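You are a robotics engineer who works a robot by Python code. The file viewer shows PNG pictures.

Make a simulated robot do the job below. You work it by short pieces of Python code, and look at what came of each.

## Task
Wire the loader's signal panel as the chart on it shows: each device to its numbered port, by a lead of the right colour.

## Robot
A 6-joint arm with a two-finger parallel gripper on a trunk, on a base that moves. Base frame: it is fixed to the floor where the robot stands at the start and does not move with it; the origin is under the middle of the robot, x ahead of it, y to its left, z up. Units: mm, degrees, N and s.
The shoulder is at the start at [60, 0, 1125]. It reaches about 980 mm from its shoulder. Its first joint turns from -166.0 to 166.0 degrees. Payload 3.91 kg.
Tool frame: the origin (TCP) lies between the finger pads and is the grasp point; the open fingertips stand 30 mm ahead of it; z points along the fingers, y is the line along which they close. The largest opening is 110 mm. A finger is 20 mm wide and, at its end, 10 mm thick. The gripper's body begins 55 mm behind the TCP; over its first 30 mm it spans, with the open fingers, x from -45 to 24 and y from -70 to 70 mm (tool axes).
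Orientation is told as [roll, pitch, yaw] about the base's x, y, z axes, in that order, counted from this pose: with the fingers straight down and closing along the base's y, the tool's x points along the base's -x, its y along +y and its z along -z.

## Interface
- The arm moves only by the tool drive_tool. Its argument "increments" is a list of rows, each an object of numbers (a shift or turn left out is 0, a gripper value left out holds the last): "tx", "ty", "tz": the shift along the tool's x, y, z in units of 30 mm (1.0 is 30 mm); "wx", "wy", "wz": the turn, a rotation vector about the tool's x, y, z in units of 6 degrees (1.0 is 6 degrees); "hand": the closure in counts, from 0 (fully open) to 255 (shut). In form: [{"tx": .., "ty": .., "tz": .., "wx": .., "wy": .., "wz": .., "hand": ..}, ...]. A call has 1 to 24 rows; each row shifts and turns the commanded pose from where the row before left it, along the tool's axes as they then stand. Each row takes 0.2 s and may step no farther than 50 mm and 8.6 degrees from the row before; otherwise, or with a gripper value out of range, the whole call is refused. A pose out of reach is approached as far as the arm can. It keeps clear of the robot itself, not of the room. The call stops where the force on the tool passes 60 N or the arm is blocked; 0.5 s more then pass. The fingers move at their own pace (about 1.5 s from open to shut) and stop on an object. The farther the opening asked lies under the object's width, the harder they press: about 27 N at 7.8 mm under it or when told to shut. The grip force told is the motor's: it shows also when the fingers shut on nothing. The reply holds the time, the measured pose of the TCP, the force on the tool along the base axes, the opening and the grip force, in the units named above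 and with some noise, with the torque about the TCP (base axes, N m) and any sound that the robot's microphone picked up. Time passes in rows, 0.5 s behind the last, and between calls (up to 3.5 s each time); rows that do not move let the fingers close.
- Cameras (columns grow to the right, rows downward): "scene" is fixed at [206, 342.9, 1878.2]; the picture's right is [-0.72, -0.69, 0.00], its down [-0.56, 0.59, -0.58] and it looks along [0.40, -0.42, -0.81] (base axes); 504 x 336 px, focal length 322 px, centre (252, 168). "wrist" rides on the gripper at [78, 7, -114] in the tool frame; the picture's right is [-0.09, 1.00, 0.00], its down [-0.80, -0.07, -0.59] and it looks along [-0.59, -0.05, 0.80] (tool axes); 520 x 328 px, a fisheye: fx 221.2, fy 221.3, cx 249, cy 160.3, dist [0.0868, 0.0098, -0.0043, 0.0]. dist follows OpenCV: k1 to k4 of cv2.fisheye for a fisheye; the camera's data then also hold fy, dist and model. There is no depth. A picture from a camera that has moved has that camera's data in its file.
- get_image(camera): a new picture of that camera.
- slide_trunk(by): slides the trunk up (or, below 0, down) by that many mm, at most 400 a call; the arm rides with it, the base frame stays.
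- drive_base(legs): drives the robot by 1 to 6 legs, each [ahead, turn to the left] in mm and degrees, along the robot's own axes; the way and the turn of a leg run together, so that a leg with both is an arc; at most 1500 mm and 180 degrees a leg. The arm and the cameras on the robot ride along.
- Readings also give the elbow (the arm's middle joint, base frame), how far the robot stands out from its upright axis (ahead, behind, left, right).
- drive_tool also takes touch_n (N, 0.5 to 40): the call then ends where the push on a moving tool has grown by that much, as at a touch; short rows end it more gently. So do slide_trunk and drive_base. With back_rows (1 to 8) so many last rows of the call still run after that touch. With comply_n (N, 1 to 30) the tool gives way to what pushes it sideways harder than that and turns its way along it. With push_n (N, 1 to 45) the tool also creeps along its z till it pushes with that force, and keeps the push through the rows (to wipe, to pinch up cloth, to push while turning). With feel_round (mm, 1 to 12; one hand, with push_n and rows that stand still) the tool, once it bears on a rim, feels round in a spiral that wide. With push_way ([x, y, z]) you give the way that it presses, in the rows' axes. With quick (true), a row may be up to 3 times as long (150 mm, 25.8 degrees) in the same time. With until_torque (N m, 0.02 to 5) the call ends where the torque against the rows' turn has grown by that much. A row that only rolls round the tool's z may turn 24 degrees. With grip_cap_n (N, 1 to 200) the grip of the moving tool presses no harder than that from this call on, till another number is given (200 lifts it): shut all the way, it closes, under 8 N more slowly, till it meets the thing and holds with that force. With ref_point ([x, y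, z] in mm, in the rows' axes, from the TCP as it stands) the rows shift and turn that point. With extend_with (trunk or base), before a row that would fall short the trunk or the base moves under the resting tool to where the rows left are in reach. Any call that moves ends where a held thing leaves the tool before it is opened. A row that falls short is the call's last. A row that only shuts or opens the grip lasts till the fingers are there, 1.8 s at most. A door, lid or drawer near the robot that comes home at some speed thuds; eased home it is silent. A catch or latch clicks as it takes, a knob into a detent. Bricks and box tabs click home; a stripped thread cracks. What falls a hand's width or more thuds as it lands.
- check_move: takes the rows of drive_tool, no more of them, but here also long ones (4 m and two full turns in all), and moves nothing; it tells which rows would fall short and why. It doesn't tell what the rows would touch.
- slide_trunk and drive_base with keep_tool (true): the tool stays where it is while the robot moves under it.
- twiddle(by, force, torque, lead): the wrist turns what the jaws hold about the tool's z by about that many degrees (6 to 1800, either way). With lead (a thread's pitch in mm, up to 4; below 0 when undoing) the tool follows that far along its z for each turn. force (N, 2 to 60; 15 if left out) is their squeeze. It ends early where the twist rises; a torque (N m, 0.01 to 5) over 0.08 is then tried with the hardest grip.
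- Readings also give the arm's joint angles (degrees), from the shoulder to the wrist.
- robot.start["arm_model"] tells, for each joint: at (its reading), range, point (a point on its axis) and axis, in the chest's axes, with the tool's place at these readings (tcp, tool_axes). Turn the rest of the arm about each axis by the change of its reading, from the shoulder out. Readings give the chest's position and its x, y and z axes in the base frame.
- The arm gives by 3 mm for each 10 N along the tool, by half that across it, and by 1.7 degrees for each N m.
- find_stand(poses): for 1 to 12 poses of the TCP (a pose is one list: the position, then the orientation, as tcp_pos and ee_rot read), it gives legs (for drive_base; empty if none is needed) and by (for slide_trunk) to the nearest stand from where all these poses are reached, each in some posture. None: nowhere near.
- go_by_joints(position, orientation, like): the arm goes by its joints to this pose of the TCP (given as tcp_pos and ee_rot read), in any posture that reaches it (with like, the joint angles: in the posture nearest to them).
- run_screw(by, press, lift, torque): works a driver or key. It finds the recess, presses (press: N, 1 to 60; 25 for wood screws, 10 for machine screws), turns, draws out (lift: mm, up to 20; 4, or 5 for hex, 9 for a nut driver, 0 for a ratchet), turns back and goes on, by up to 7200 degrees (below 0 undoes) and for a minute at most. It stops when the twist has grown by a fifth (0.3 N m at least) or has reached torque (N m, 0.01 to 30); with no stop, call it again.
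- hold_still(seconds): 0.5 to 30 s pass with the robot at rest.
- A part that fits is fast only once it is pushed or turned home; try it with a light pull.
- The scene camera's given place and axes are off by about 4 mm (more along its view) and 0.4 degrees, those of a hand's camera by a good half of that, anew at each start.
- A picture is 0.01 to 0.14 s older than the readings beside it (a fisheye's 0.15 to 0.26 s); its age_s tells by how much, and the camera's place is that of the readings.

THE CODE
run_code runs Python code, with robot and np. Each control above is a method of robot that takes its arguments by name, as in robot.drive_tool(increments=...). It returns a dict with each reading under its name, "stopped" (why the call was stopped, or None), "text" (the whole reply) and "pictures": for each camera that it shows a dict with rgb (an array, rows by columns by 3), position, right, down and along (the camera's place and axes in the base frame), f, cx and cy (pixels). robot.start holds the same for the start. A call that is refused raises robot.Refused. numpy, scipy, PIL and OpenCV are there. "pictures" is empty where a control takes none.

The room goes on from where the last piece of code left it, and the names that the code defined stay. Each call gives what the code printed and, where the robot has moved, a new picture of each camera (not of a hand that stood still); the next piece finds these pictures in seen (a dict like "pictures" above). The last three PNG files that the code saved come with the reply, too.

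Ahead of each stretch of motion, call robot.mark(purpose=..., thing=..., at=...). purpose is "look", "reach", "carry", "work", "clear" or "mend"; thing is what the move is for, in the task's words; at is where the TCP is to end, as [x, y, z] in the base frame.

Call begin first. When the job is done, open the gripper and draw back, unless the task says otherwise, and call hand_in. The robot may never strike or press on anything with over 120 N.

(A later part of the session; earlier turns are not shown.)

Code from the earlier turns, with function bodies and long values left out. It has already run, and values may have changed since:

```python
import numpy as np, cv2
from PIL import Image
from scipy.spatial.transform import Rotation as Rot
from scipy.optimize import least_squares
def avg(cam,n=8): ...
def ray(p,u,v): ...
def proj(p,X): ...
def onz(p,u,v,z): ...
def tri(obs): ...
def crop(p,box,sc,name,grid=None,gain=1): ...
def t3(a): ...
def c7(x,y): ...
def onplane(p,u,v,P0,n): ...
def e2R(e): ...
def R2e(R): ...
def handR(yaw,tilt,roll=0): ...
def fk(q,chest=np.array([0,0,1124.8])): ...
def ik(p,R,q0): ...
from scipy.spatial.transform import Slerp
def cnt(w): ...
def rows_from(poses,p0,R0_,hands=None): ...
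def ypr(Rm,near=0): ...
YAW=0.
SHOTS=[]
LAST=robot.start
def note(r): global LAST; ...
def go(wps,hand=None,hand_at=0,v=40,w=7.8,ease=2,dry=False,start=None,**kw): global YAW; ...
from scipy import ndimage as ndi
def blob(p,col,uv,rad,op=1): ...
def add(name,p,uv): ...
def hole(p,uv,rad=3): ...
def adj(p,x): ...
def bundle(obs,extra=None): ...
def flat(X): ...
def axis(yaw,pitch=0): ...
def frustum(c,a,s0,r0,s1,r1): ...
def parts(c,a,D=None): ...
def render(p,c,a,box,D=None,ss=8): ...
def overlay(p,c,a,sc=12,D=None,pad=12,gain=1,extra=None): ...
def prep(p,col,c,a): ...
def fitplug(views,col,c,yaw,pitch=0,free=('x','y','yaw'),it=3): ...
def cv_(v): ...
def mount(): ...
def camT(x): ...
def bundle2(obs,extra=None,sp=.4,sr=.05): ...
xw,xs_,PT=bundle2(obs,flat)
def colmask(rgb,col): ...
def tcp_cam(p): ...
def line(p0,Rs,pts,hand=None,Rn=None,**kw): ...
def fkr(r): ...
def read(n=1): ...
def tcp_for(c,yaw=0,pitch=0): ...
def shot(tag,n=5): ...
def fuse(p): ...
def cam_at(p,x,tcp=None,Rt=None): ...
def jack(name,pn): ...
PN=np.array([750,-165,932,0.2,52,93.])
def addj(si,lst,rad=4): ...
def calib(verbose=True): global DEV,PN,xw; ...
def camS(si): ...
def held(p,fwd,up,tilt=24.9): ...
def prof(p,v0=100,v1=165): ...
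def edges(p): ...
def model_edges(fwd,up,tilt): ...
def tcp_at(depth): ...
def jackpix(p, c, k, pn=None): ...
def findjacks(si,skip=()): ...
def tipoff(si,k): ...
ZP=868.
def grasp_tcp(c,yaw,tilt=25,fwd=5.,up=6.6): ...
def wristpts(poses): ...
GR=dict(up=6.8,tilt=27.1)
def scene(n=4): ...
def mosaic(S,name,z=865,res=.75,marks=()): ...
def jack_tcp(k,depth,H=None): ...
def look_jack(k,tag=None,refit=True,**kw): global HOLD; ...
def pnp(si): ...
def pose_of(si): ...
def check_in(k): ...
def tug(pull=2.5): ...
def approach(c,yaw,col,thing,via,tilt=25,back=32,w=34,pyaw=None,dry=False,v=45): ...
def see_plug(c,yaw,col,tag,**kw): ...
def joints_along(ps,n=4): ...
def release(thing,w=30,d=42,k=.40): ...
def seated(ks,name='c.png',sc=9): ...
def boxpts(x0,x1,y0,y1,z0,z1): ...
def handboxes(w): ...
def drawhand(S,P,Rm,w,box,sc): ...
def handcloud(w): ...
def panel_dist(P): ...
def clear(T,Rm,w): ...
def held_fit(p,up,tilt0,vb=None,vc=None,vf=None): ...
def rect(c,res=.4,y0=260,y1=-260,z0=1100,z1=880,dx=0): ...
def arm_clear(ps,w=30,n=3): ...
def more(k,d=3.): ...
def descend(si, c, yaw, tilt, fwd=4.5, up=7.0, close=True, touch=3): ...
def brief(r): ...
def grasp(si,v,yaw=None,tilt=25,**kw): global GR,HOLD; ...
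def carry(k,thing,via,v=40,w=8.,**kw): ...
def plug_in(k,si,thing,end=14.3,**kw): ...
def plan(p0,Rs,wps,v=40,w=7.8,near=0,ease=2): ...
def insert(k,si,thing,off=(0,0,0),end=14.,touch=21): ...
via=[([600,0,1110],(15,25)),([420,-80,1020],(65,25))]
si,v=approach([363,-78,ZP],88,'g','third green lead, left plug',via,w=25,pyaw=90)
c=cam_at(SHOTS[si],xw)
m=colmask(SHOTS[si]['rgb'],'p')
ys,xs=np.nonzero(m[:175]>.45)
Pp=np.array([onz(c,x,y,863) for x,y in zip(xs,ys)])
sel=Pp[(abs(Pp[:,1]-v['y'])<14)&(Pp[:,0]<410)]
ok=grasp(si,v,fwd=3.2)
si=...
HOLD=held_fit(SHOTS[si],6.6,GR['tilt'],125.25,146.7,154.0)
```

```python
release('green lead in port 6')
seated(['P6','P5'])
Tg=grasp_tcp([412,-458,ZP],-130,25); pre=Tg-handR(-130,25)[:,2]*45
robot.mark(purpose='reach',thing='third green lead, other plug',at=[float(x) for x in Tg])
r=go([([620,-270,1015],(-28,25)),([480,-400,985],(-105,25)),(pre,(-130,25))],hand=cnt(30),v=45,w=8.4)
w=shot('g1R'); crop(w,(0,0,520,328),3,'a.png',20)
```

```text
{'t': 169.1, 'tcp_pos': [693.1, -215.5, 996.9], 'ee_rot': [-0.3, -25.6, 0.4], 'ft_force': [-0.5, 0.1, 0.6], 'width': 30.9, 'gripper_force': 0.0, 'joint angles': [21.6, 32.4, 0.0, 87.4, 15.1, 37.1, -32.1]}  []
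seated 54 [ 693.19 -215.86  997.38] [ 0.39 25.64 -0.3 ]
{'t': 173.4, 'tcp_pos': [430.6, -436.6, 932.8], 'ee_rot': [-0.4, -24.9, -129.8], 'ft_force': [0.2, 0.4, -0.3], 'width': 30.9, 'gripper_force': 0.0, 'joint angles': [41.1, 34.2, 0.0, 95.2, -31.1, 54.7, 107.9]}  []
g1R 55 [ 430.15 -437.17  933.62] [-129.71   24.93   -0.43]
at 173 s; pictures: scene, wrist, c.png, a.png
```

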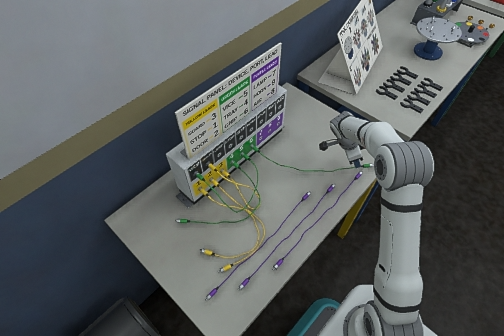

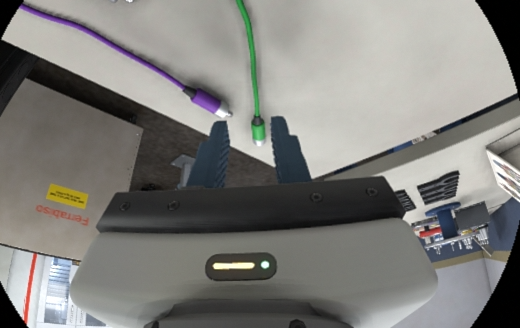

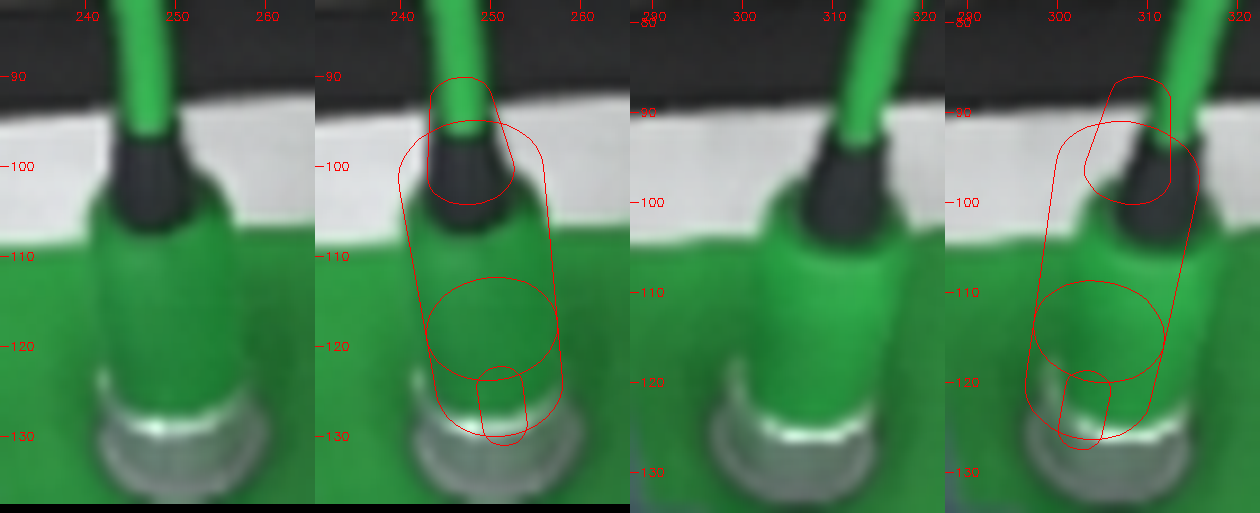

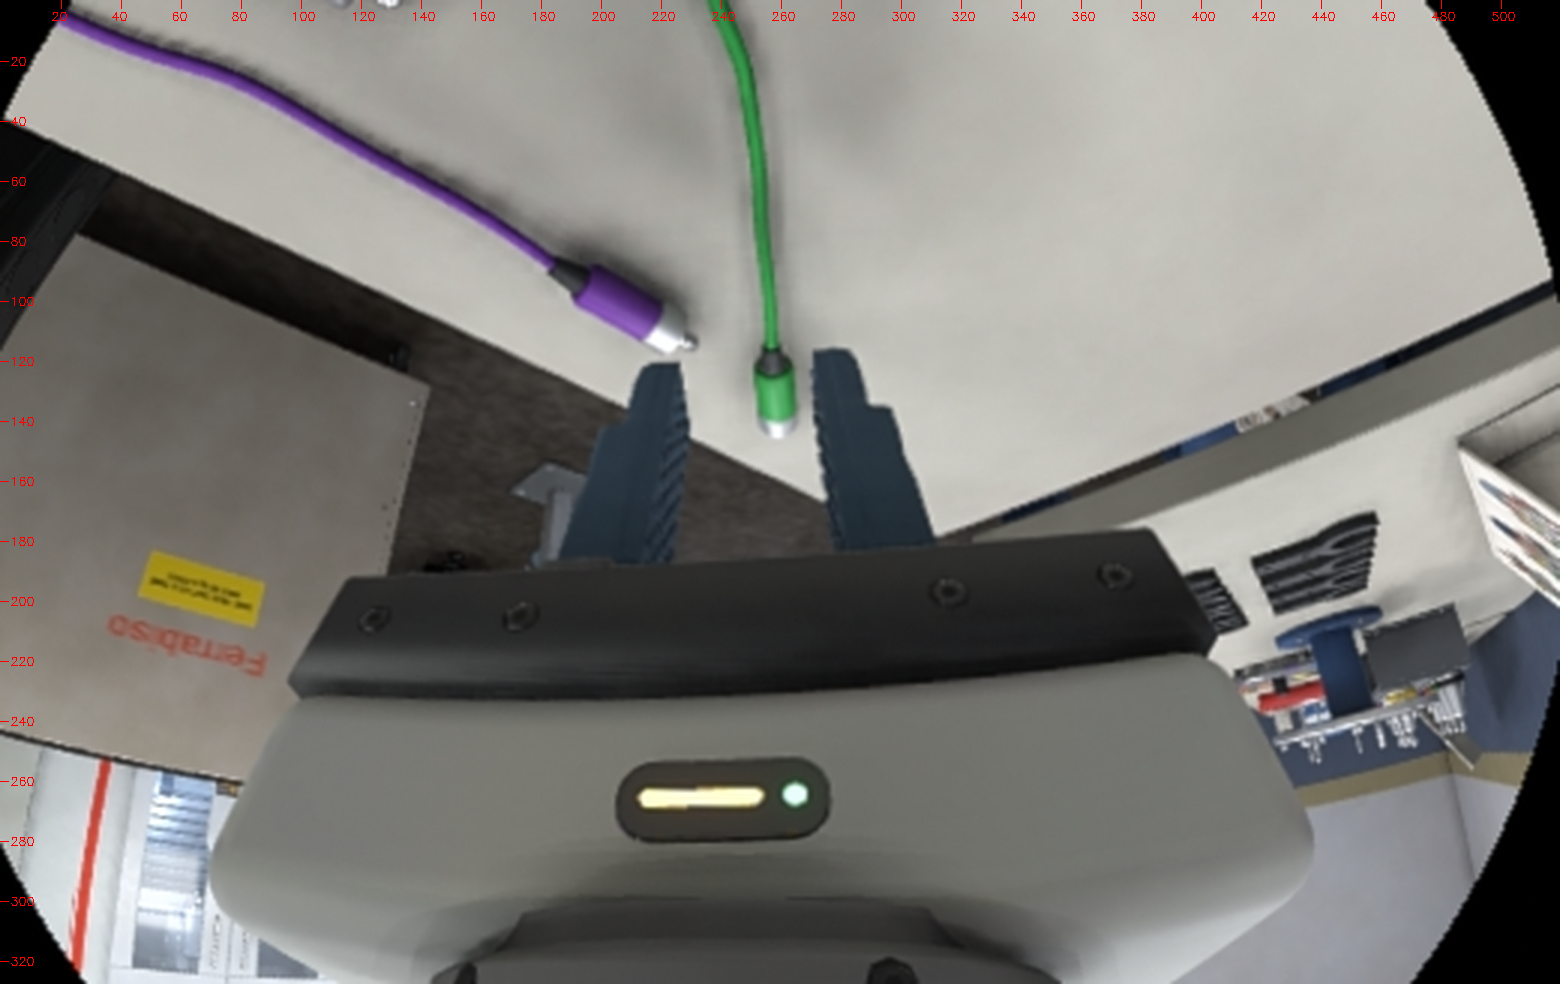

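```python
si=55; c=cam_at(SHOTS[si],xw)
v=fitplug([c],'g',onz(c,258,130,ZP),-135,it=4); print(v)
vp=fitplug([c],'p',onz(c,206,100,ZP),-90,it=4); print(vp)
Rg=handR(v['yaw'],25); Tg=grasp_tcp(cv_(v)[0],v['yaw'],25,3.2,7)
cp,ap=cv_(vp); print('purple tip in tool',Rg.T@(cp+30*ap-Tg), 'collar',Rg.T@(cp+22*ap-Tg))
Image.fromarray(overlay(c,*cv_(v),sc=9)).save('b.png')
```

```text
{'x': 394.42, 'y': -489.0, 'z': 868.0, 'yaw': -129.16, 'pitch': 0.0, 'L': 24.0, 'r': 7.0, 'rms': 0.24}
{'x': 391.07, 'y': -424.24, 'z': 868.0, 'yaw': -89.38, 'pitch': 0.0, 'L': 24.0, 'r': 7.0, 'rms': 0.09}
purple tip in tool [ 27.29 -24.3   14.42] collar [ 32.86 -29.42  11.83]
at 173 s; pictures: b.png
```

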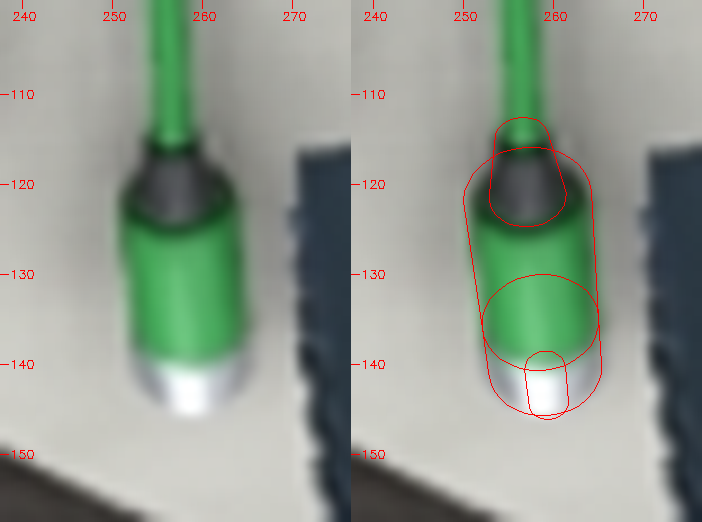

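```python
def descend(si,c,yaw,tilt,fwd=3.2,up=7.,close=True,touch=3):
    p=SHOTS[si]; p0,Rs=p['tcp'],p['R']; Rg=handR(yaw,tilt); Tg=grasp_tcp(c,yaw,tilt,fwd,up)
    far=np.linalg.norm((Tg-Rg[:,2]*32-p0)[:2])>12
    mid=Tg+[0,0,7]
    if far:
        hi=Tg-Rg[:,2]*20+[0,0,2]; pts=[p0+(hi-p0)*s for s in (.25,.62,1)]+[hi+(mid-hi)*s for s in (.55,1)]; ss=[.3,.7,1,1,1]
    else: pts=[p0+(mid-p0)*s for s in (.2,.47,.74,1)]; ss=[.3,.6,.9,1]
    pts+=[Tg+[0,0,d] for d in (4,2,.8,-.4,-1.4,-2.4,-3.4,-4.2)]
    Rr=Slerp([0,1],Rot.from_matrix([Rs,Rg]))(ss+[1]*8).as_matrix()
    r=note(robot.drive_tool(increments=rows_from(list(zip(pts,Rr)),p0,Rs),touch_n=touch)); brief(r)
    pp,Rp,_=read(); low=(pp+Rp@[10.3,0,30])[2]; print('target',Tg,'at',pp,'lowest corner',round(low,2))
    if close and np.linalg.norm((pp-Tg)[:2])<4 and low<863.:
        r=note(robot.drive_tool(increments=[{'hand':255},{}])); brief(r)
    return r
def grasp(si,v,yaw=None,tilt=25,**kw):
    global GR,HOLD
    r=descend(si,cv_(v)[0],v['yaw'] if yaw is None else yaw,tilt,**kw)
    w=shot('closed',2); print(edges(w)); crop(w,(215,95,285,175),9,'c.png',10,1.3)
    GR=dict(up=6.3,tilt=ypr(w['R'],YAW)[1]); c,a=held(None,6,6.3,GR['tilt']); HOLD=dict(c=c,a=a,tilt=GR['tilt'])
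    return 11.5<r['width']<13.6
ok=grasp(si,v); print(ok)
if ok:
    si=carry('D5','third green lead to GRIP',[([420,-460,960],(-120,25)),([530,-340,1070],(-65,25)),([630,-200,1075],(-15,25))],v=42)
```

```text
{'t': 178.5, 'tcp_pos': [401.2, -483.5, 891.3], 'ee_rot': [0.0, -25.0, -129.2], 'ft_force': [0.7, 0.5, 0.3], 'width': 30.8, 'gripper_force': 0.1, 'joint angles': [46.5, 38.6, 0.0, 94.8, -34.0, 48.5, 106.1]} stopped in row 13: the force on the tool changed by as much  []
target [ 398.47 -484.03  892.61] at [ 400.54 -483.28  891.83] lowest corner 860.29
{'t': 179.5, 'tcp_pos': [400.8, -482.7, 891.4], 'ee_rot': [0.1, -25.0, -128.8], 'ft_force': [-0.9, 0.1, 0.9], 'width': 12.6, 'gripper_force': 26.9, 'joint angles': [46.5, 38.4, 0.0, 95.2, -34.2, 48.1, 105.9]}  []
closed 56 [ 399.67 -482.57  891.77] [-128.84   25.01    0.13]
[(112.0, 39), (113.75, 32), (124.25, 20), (127.0, 30), (147.0, 96), (153.75, 50)]
True
21 rows every row is in reach
min clearance 39.2
{'t': 184.2, 'tcp_pos': [686.8, -168.1, 1048.4], 'ee_rot': [-0.1, -24.9, 0.9], 'ft_force': [-0.3, 0.2, 0.1], 'width': 12.6, 'gripper_force': 27.7, 'joint angles': [17.3, 26.7, 0.0, 88.2, 10.9, 41.8, -24.7]}  []
D5 pre 57 [ 686.11 -167.47 1048.27] [ 0.82 24.9  -0.19]
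pnp [ 0.21 -0.43  0.66 -0.07  0.   -0.01] max res px 0.08
pnp [ 0.21 -0.43  0.65 -0.07  0.   -0.01] max res px 0.08
jacks ['P7', 'P8', 'P9', 'D3', 'D4', 'D6', 'D7', 'D8', 'D9']
[(110.75, 35), (112.5, 13), (124.25, 26), (145.5, 85), (148.0, 48), (153.5, 41), (158.5, 74)]
edges 124.25 145.5 153.5 model [124.13 146.52 153.17] fwd,tilt [ 6.11 24.86]
tip off [-20.75  -3.61  -2.48]
at 184 s; pictures: scene, wrist, c.png, a.png, b.png
```

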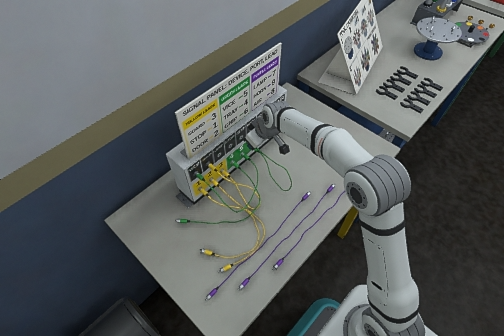

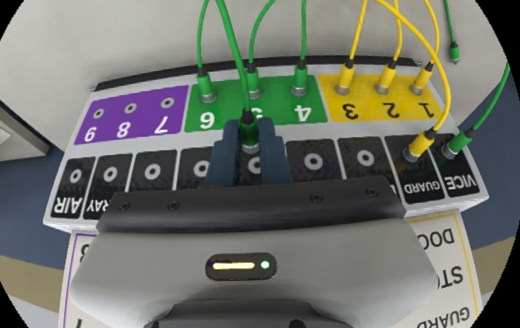

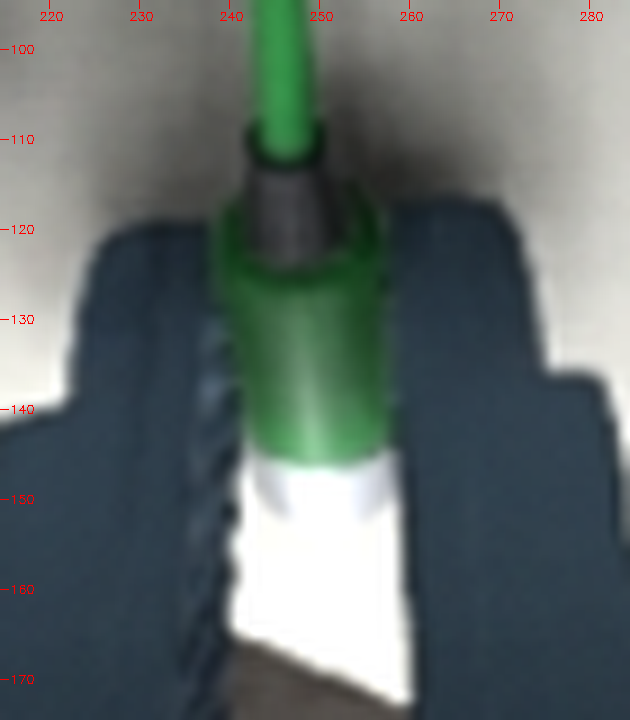

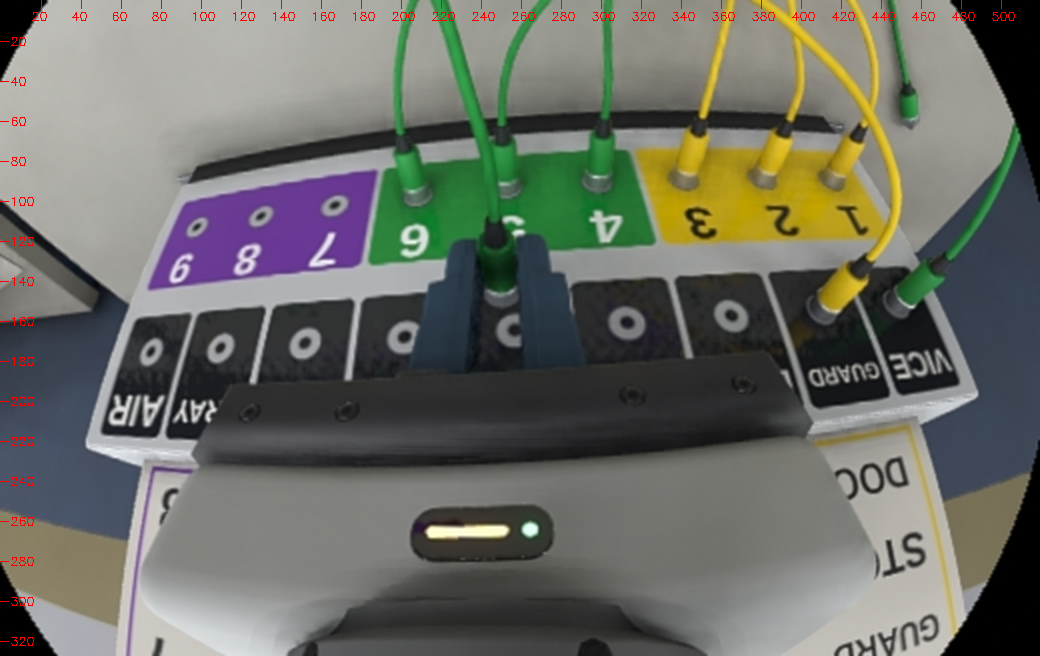

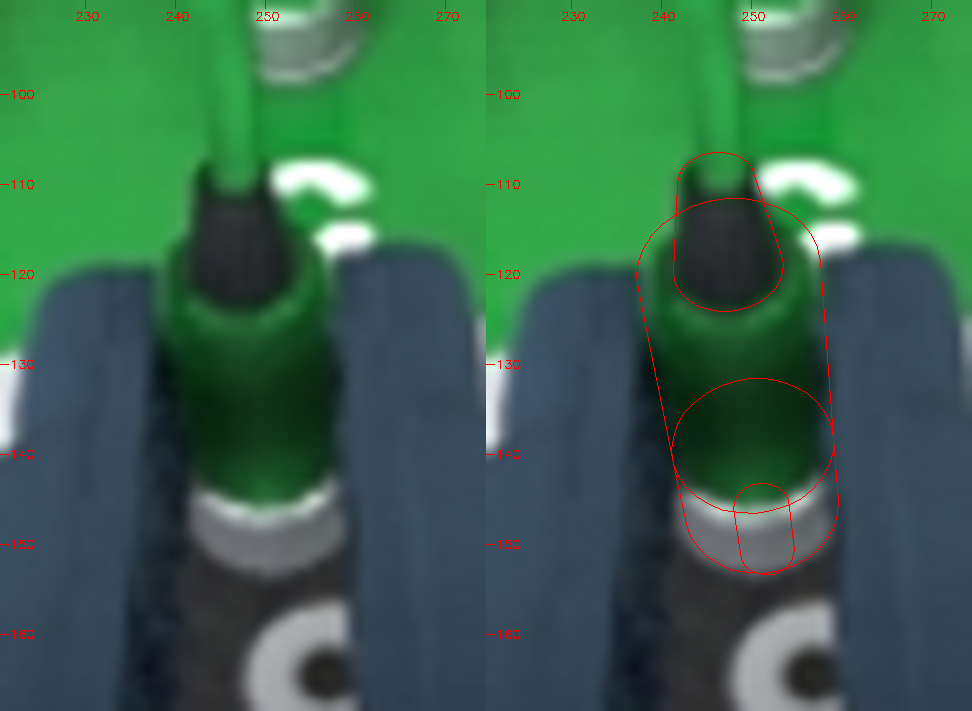

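```python
plug_in('D5',si,'third green lead into GRIP',end=14.5,touch=22)
```

```text
{'t': 187.5, 'tcp_pos': [714.9, -163.3, 1052.2], 'ee_rot': [0.0, -24.3, 0.6], 'ft_force': [-17.9, -2.5, 1.3], 'width': 12.6, 'gripper_force': 27.0, 'joint angles': [16.0, 30.9, 0.0, 80.8, 9.4, 45.4, -21.8]}  ['heard: snap']
D5 in 58 [ 715.2  -162.85 1051.08] [ 0.62 24.26 -0.02]
pnp [ 0.05 -1.07  0.88 -0.01 -0.12 -0.03] max res px 0.19
tip off [7.95 0.36 0.21] [(111.5, 29), (124.25, 32), (126.0, 18), (145.75, 95), (148.25, 63), (155.0, 51)]
snap True push 17.9
at 188 s; pictures: scene, wrist, c.png, a.png
```

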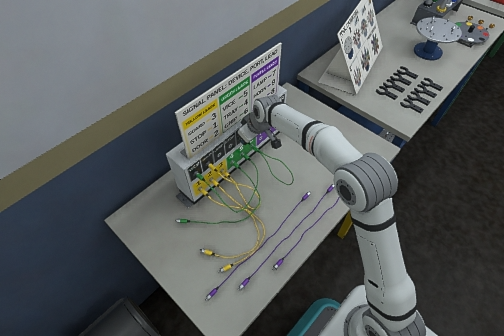

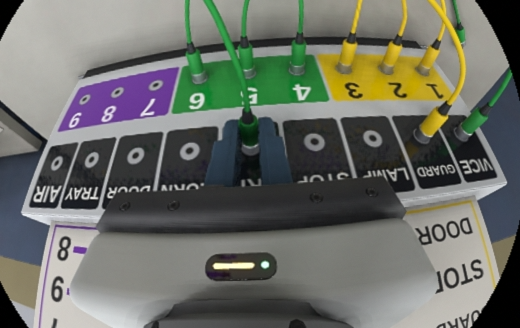

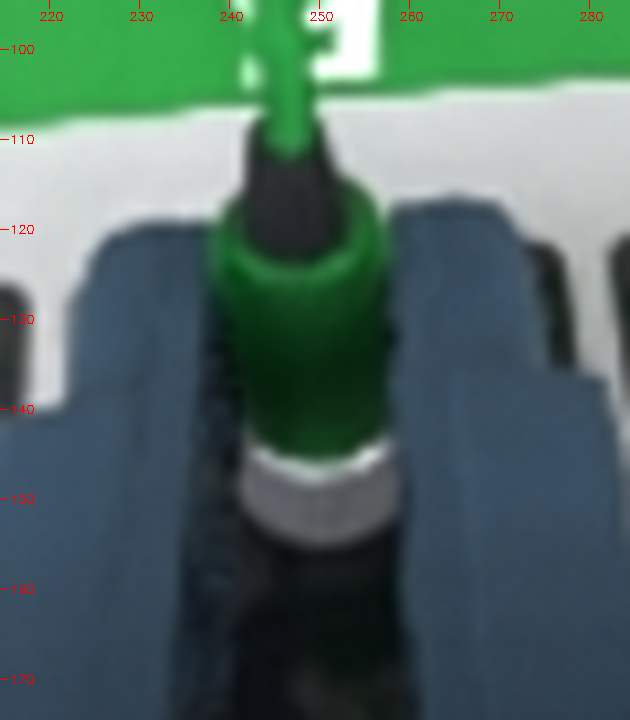

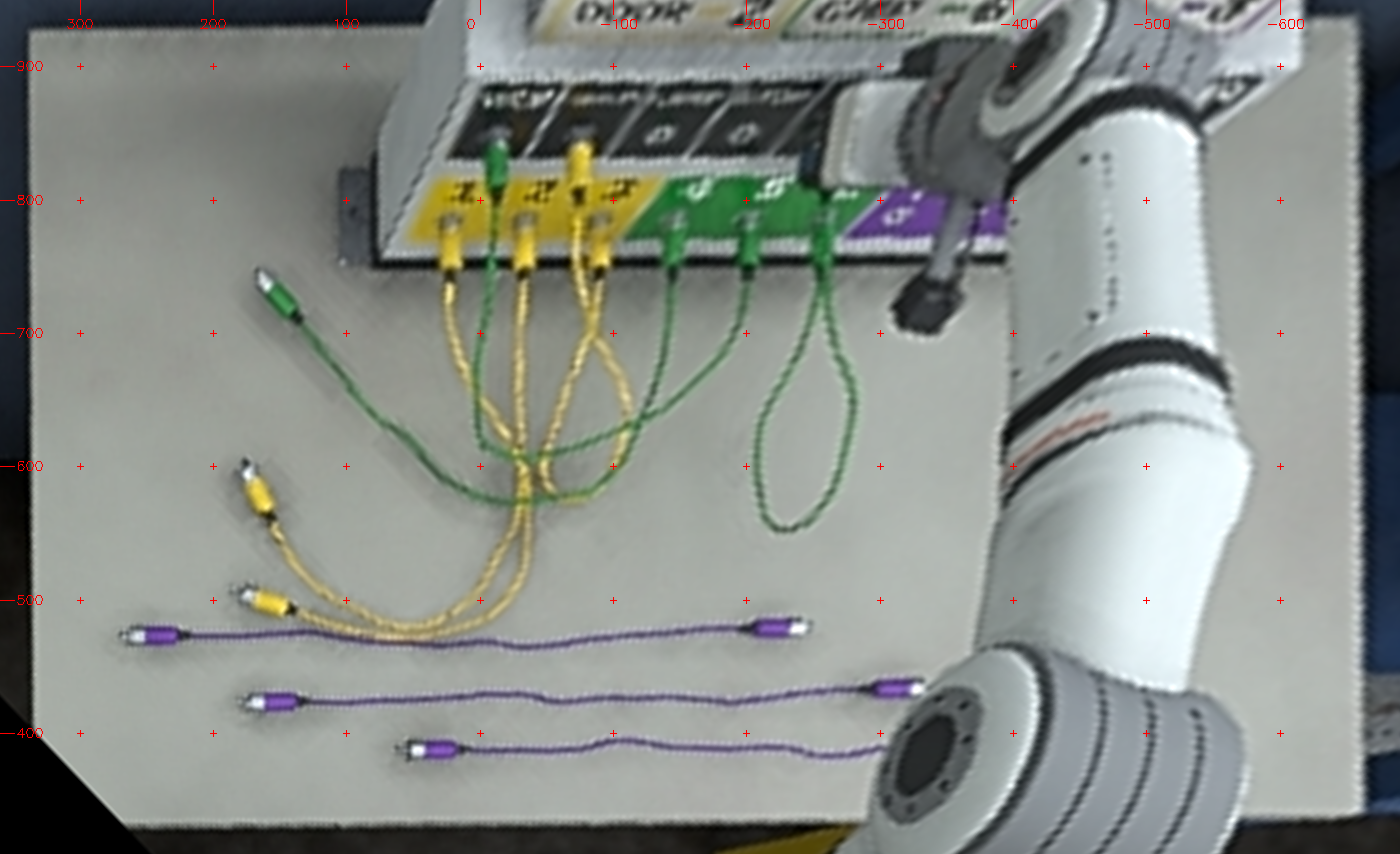

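```python
def release(thing,w=30,d=42,k=.38):
    p0,Rs,_=read(); n=axis(PN[3]); f=max(-np.dot(LAST['ft_force'],n),0); u=f*k
    T=p0-Rs[:,2]*d
    robot.mark(purpose='clear',thing=thing,at=[float(x) for x in T])
    rows=rows_from([(p0-n*u*s,Rs) for s in (.55,1)],p0,Rs) if u>.8 else []
    rows+=[{'hand':cnt(w)}]+[{'tz':-d*s/30} for s in (.22,.42,.29,.07)]
    r=note(robot.drive_tool(increments=rows)); brief(r); return r
release('green lead in GRIP')
seated(['D5','P6','P5'],sc=7)
si,v=approach([477,-220,ZP],-90,'p','first purple lead, right plug',[([600,-180,1090],(-25,25)),([495,-190,990],(-78,25))],w=30)
```

```text
{'t': 189.7, 'tcp_pos': [698.1, -163.5, 1087.7], 'ee_rot': [0.3, -24.7, 0.4], 'ft_force': [0.7, 0.8, -0.1], 'width': 30.4, 'gripper_force': 0.0, 'joint angles': [16.7, 26.5, 0.0, 82.0, 9.9, 48.1, -22.3]}  []
seated 59 [ 698.11 -163.23 1089.03] [ 0.43 24.82  0.23]
pnp [ 0.09 -0.   -2.53  0.03  0.02 -0.02] max res px 0.09
15 rows every row is in reach
{'t': 193.0, 'tcp_pos': [475.0, -197.8, 921.8], 'ee_rot': [-0.1, -25.3, -90.0], 'ft_force': [0.9, 0.1, 0.0], 'width': 30.4, 'gripper_force': 0.1, 'joint angles': [14.9, 20.3, 0.0, 122.1, -41.9, 38.4, 108.6]}  []
first purple lead, right plug 60 [ 476.21 -198.1   922.4 ] [-89.96  25.41   0.02]
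{'x': 478.23, 'y': -215.52, 'z': 868.0, 'yaw': -88.99, 'pitch': 0.0, 'L': 24.0, 'r': 7.0, 'rms': 0.19}
at 193 s; pictures: scene, wrist, c.png, a.png, b.png
```

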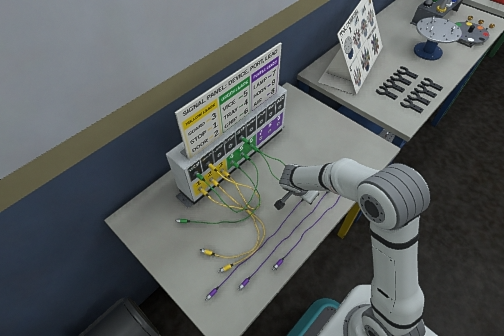

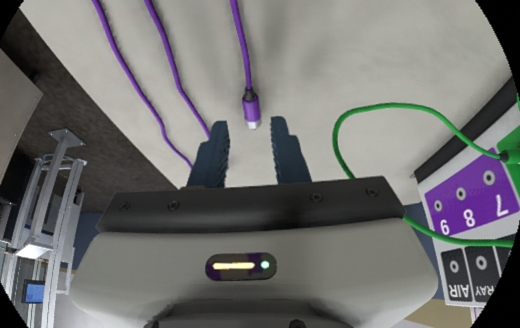

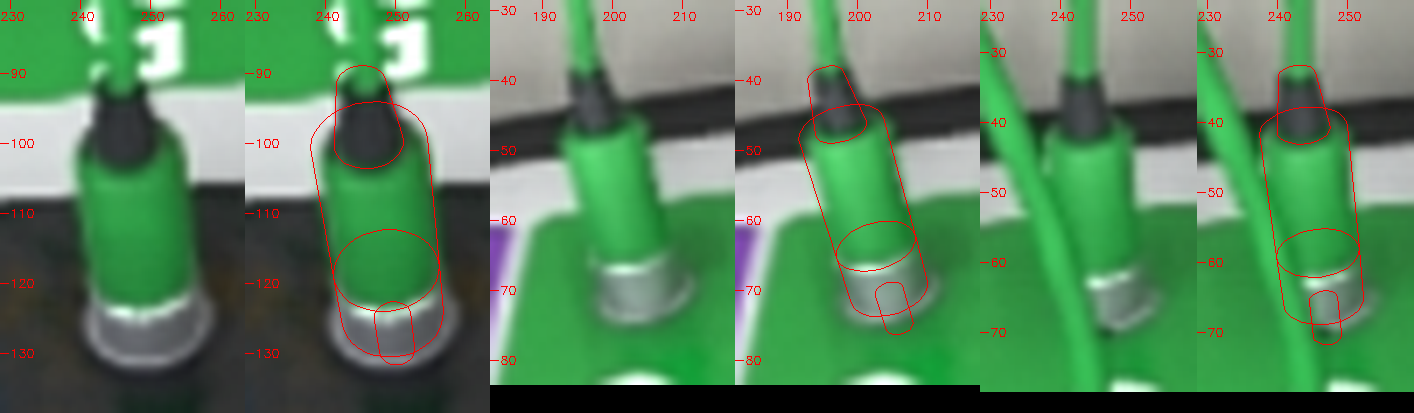

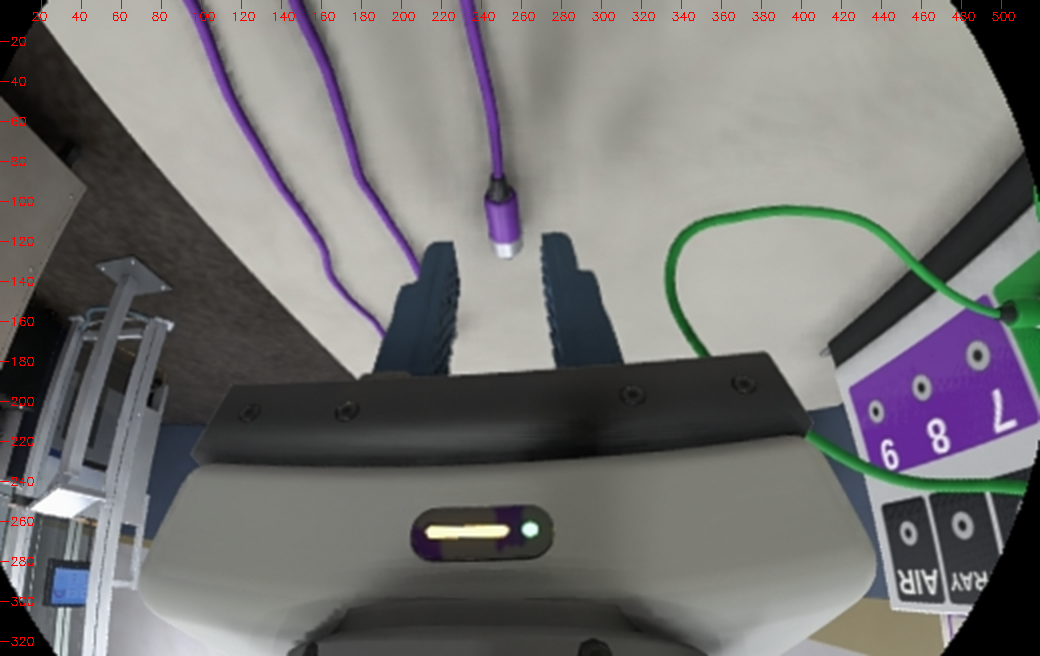

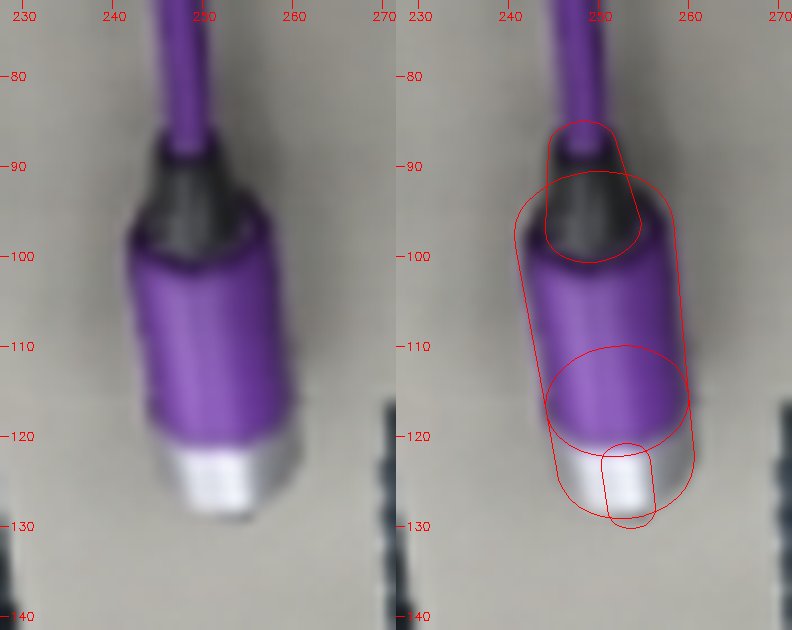

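```python
ok=grasp(si,v); print(ok)
if ok:
    si=carry('P7','first purple lead to port 7',[([478,-250,945],(-86,25)),([510,-370,1005],(-58,25)),([610,-335,1000],(-20,25)),([662,-276,968],(-2,25))],v=38)
    mosaic(scene(),'c.png')
```

```text
{'t': 196.0, 'tcp_pos': [479.0, -208.5, 890.0], 'ee_rot': [0.1, -24.9, -89.0], 'ft_force': [0.5, -0.4, 1.3], 'width': 30.4, 'gripper_force': 0.1, 'joint angles': [16.5, 24.2, 0.0, 122.1, -45.1, 34.3, 110.4]} stopped in row 11: the force on the tool changed by as much  []
target [ 478.12 -209.11  892.61] at [ 479.95 -208.6   891.58] lowest corner 860.03
{'t': 196.9, 'tcp_pos': [478.7, -208.4, 890.2], 'ee_rot': [0.1, -24.9, -89.0], 'ft_force': [1.4, 0.2, 1.4], 'width': 12.8, 'gripper_force': 27.5, 'joint angles': [16.5, 24.1, 0.0, 122.2, -45.2, 34.2, 110.5]}  []
closed 61 [ 479.22 -208.77  891.83] [-88.97  24.8    0.14]
[(109.5, 53), (111.75, 16), (123.75, 17), (145.25, 98), (151.75, 48)]
True
18 rows every row is in reach
min clearance 39.2
{'t': 200.7, 'tcp_pos': [685.5, -270.0, 958.4], 'ee_rot': [0.1, -24.8, 0.5], 'ft_force': [-0.2, -0.6, 0.5], 'width': 12.7, 'gripper_force': 27.0, 'joint angles': [26.7, 36.9, 0.0, 85.7, 19.0, 36.5, -40.4]}  []
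P7 pre 62 [ 685.8  -269.17  959.27] [ 0.46 24.87  0.08]
pnp [-0.37 -1.55 -0.94 -0.04  0.01 -0.01] max res px 0.03
pnp [-0.37 -1.55 -0.94 -0.04  0.01 -0.01] max res px 0.03
jacks ['P8', 'P9', 'D3']
[(109.75, 37), (122.5, 45), (125.25, 16), (144.25, 126), (145.75, 48), (151.75, 31), (157.5, 62), (162.5, 33)]
edges 122.5 144.25 151.75 model [122.38 144.92 151.59] fwd,tilt [ 3.98 25.52]
tip off [-25.11  -2.14  -1.02]
at 201 s; pictures: scene, wrist, a.png, b.png, c.png
```

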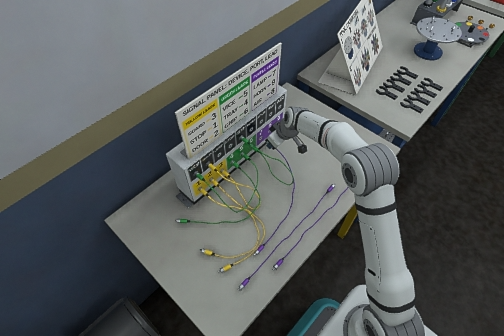

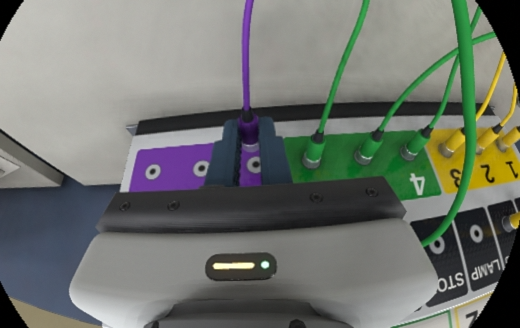

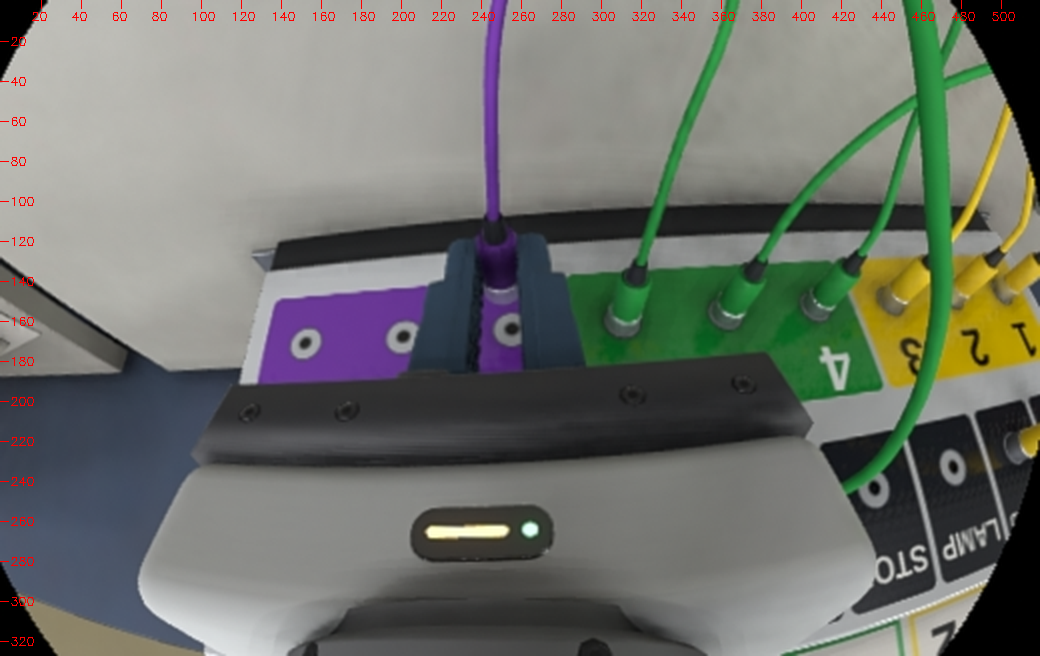

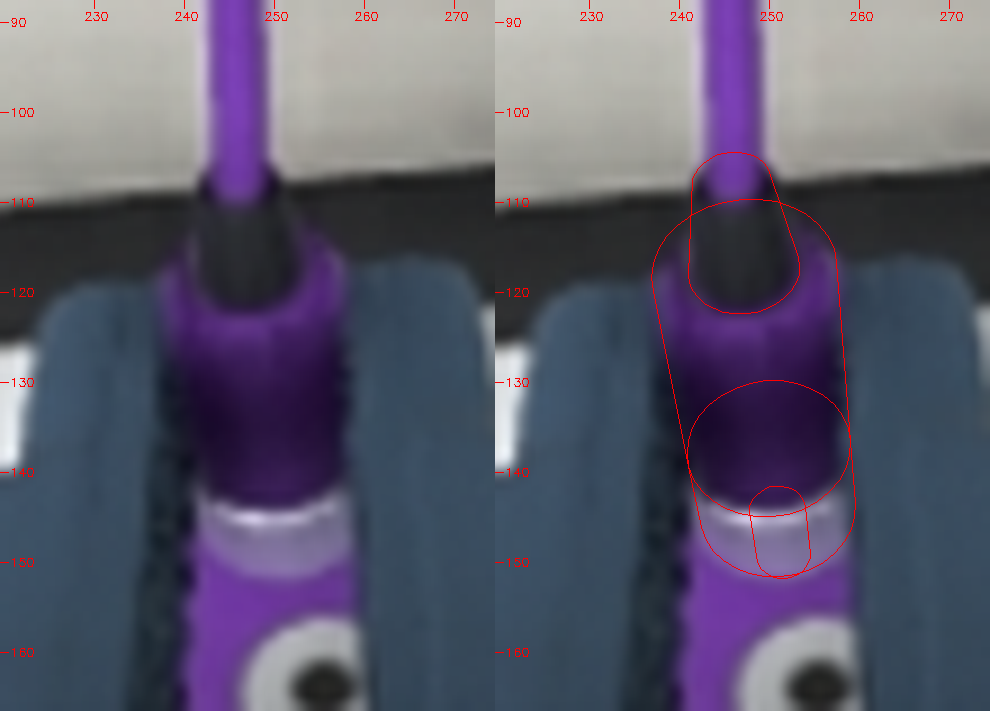

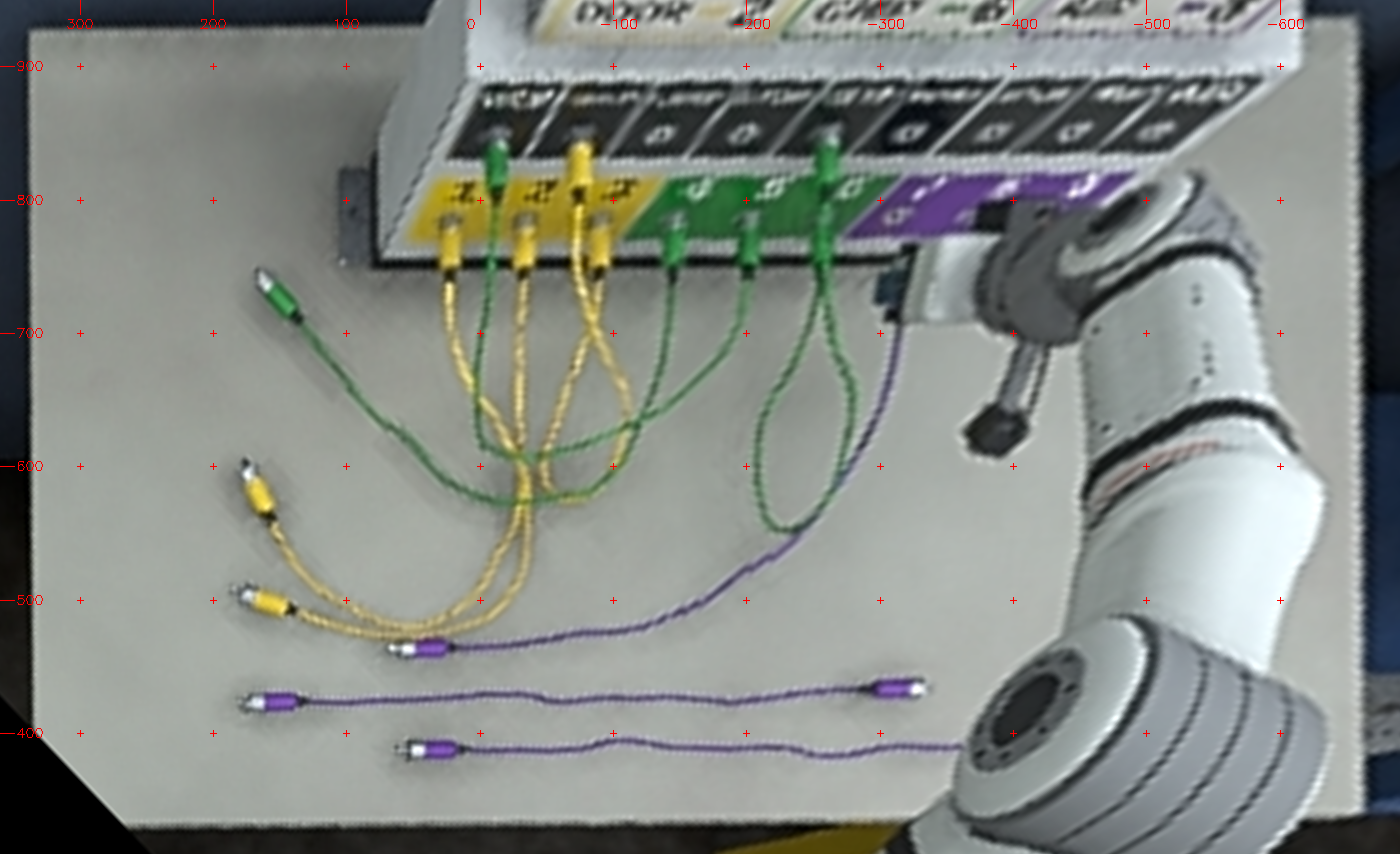

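```python
def hole_top(si,k):
    # the target hole itself, between the fingers: circle through its visible edge
    p=SHOTS[si]; c=camS(si); uv=proj(c,jack(k,PN)); g=p['rgb'].mean(-1).astype(np.float32); pts=[]
    for _ in range(2):
        pts=[]
        for t in np.radians(np.arange(75,290,12)):
            rs=np.arange(0,6,.1); val=ndi.map_coordinates(g,[uv[1]+rs*np.sin(t),uv[0]+rs*np.cos(t)],order=3); th=(val[:10].mean()+val[-12:].max())/2
            i=np.argmax(val>th); pts.append(uv+rs[i]*np.array([np.cos(t),np.sin(t)]))
        pts=np.array(pts); r=least_squares(lambda x:np.hypot(pts[:,0]-x[0],(pts[:,1]-x[1])/.9)-x[2],[*uv,3.3],loss='soft_l1',f_scale=.2); uv=r.x[:2]
    print('hole',r.x,'predicted',proj(c,jack(k,PN)),'rms',np.sqrt(np.mean(r.fun**2))); return uv
hole_top(si,'P7')
plug_in('P7',si,'first purple lead into port 7',end=14.5,touch=22)
```

```text
hole [255.4  164.03   3.5 ] predicted [255.6  163.99] rms 0.05636660366461589
{'t': 204.1, 'tcp_pos': [717.2, -268.6, 961.0], 'ee_rot': [0.4, -24.7, 0.9], 'ft_force': [-15.7, 2.5, -1.0], 'width': 12.8, 'gripper_force': 27.2, 'joint angles': [25.3, 41.2, 0.0, 77.8, 17.2, 40.1, -37.5]}  ['heard: snap']
P7 in 63 [ 717.68 -268.31  959.67] [ 0.9  24.66  0.38]
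pnp [ 0.28 -0.66 -0.12 -0.17 -0.01  0.05] max res px 0.11
tip off [7.32 0.08 0.07] [(109.5, 32), (122.5, 34), (144.25, 100), (146.0, 37), (151.5, 16), (153.5, 25)]
snap True push 15.7
at 204 s; pictures: scene, wrist, c.png, a.png
```

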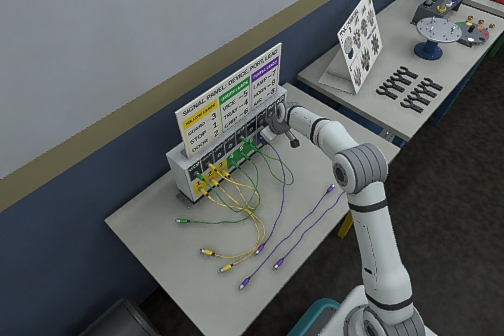

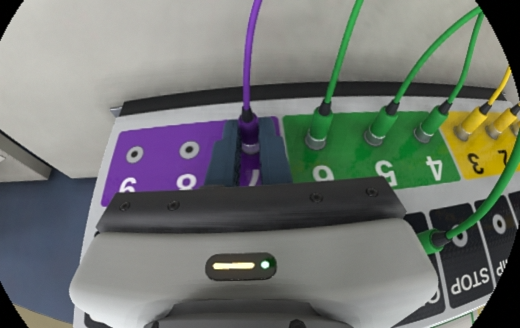

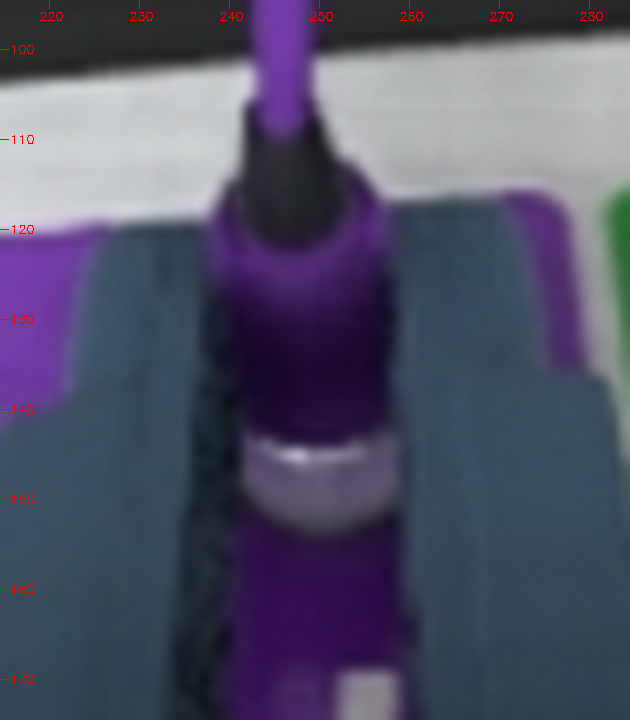

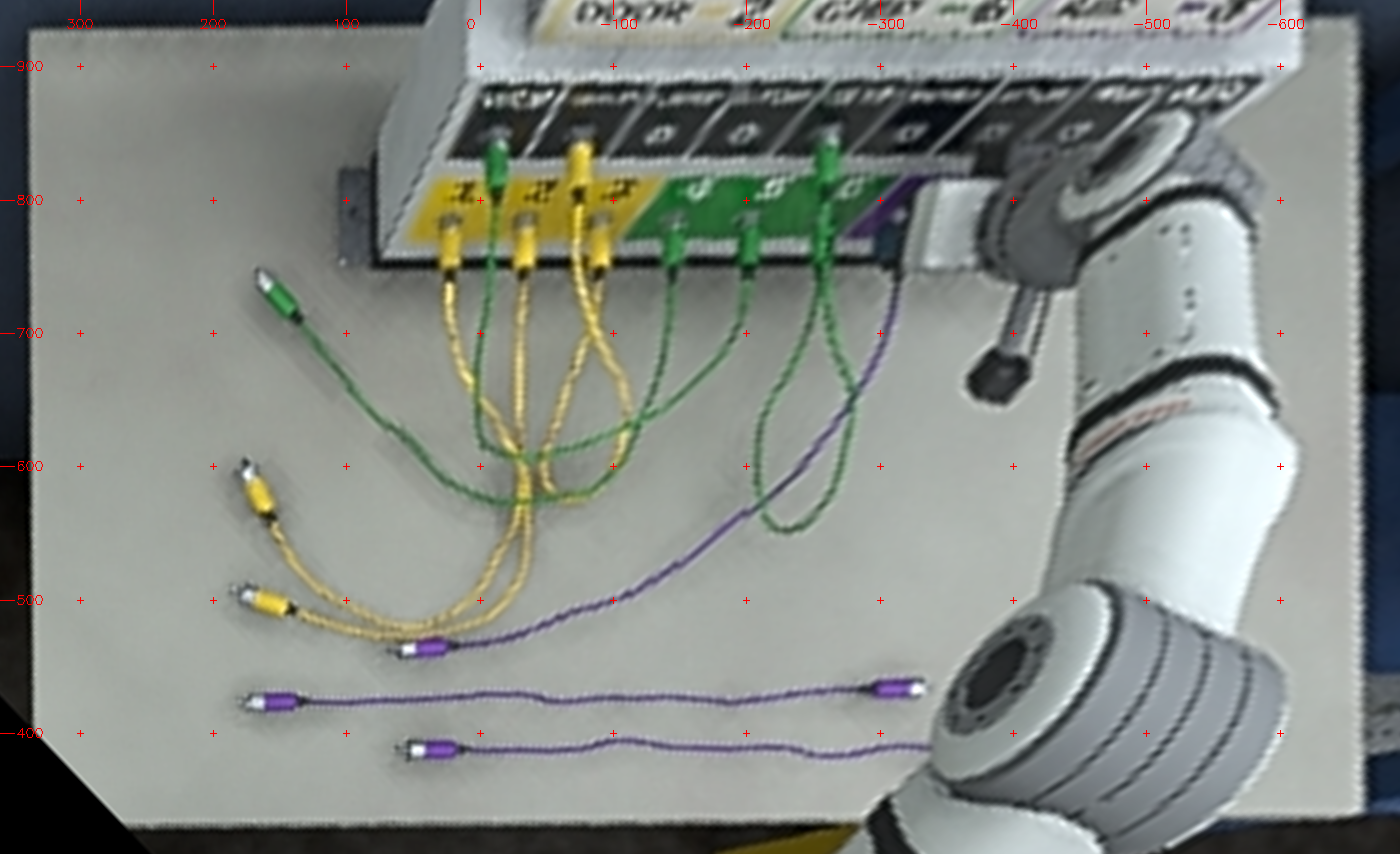

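```python
release('purple lead in port 7')
seated(['P7','P6'])
si,v=approach([433,-307,ZP],-88,'p','second purple lead, right plug',[([600,-300,1020],(-25,25)),([460,-285,975],(-78,25))],w=30)
```

```text
{'t': 206.0, 'tcp_pos': [701.4, -270.5, 996.4], 'ee_rot': [0.1, -25.6, 0.8], 'ft_force': [0.4, -0.9, -0.1], 'width': 30.5, 'gripper_force': 0.0, 'joint angles': [26.2, 36.5, 0.0, 80.3, 17.5, 41.6, -38.0]}  []
seated 64 [ 701.31 -270.    997.29] [ 0.84 25.56  0.17]
pnp [ 1.18 -0.08 -2.59 -0.05  0.    0.  ] max res px 0.06
15 rows every row is in reach
{'t': 209.3, 'tcp_pos': [431.2, -284.2, 921.7], 'ee_rot': [-0.1, -25.0, -87.7], 'ft_force': [0.2, -0.2, 0.0], 'width': 30.5, 'gripper_force': 0.1, 'joint angles': [28.3, 19.1, 0.0, 124.1, -44.3, 31.5, 96.9]}  []
second purple lead, right plug 65 [ 431.31 -284.82  922.41] [-87.82  25.    -0.15]
{'x': 432.49, 'y': -305.1, 'z': 868.0, 'yaw': -88.92, 'pitch': 0.0, 'L': 24.0, 'r': 7.0, 'rms': 0.2}
at 209 s; pictures: scene, wrist, c.png, a.png, b.png
```

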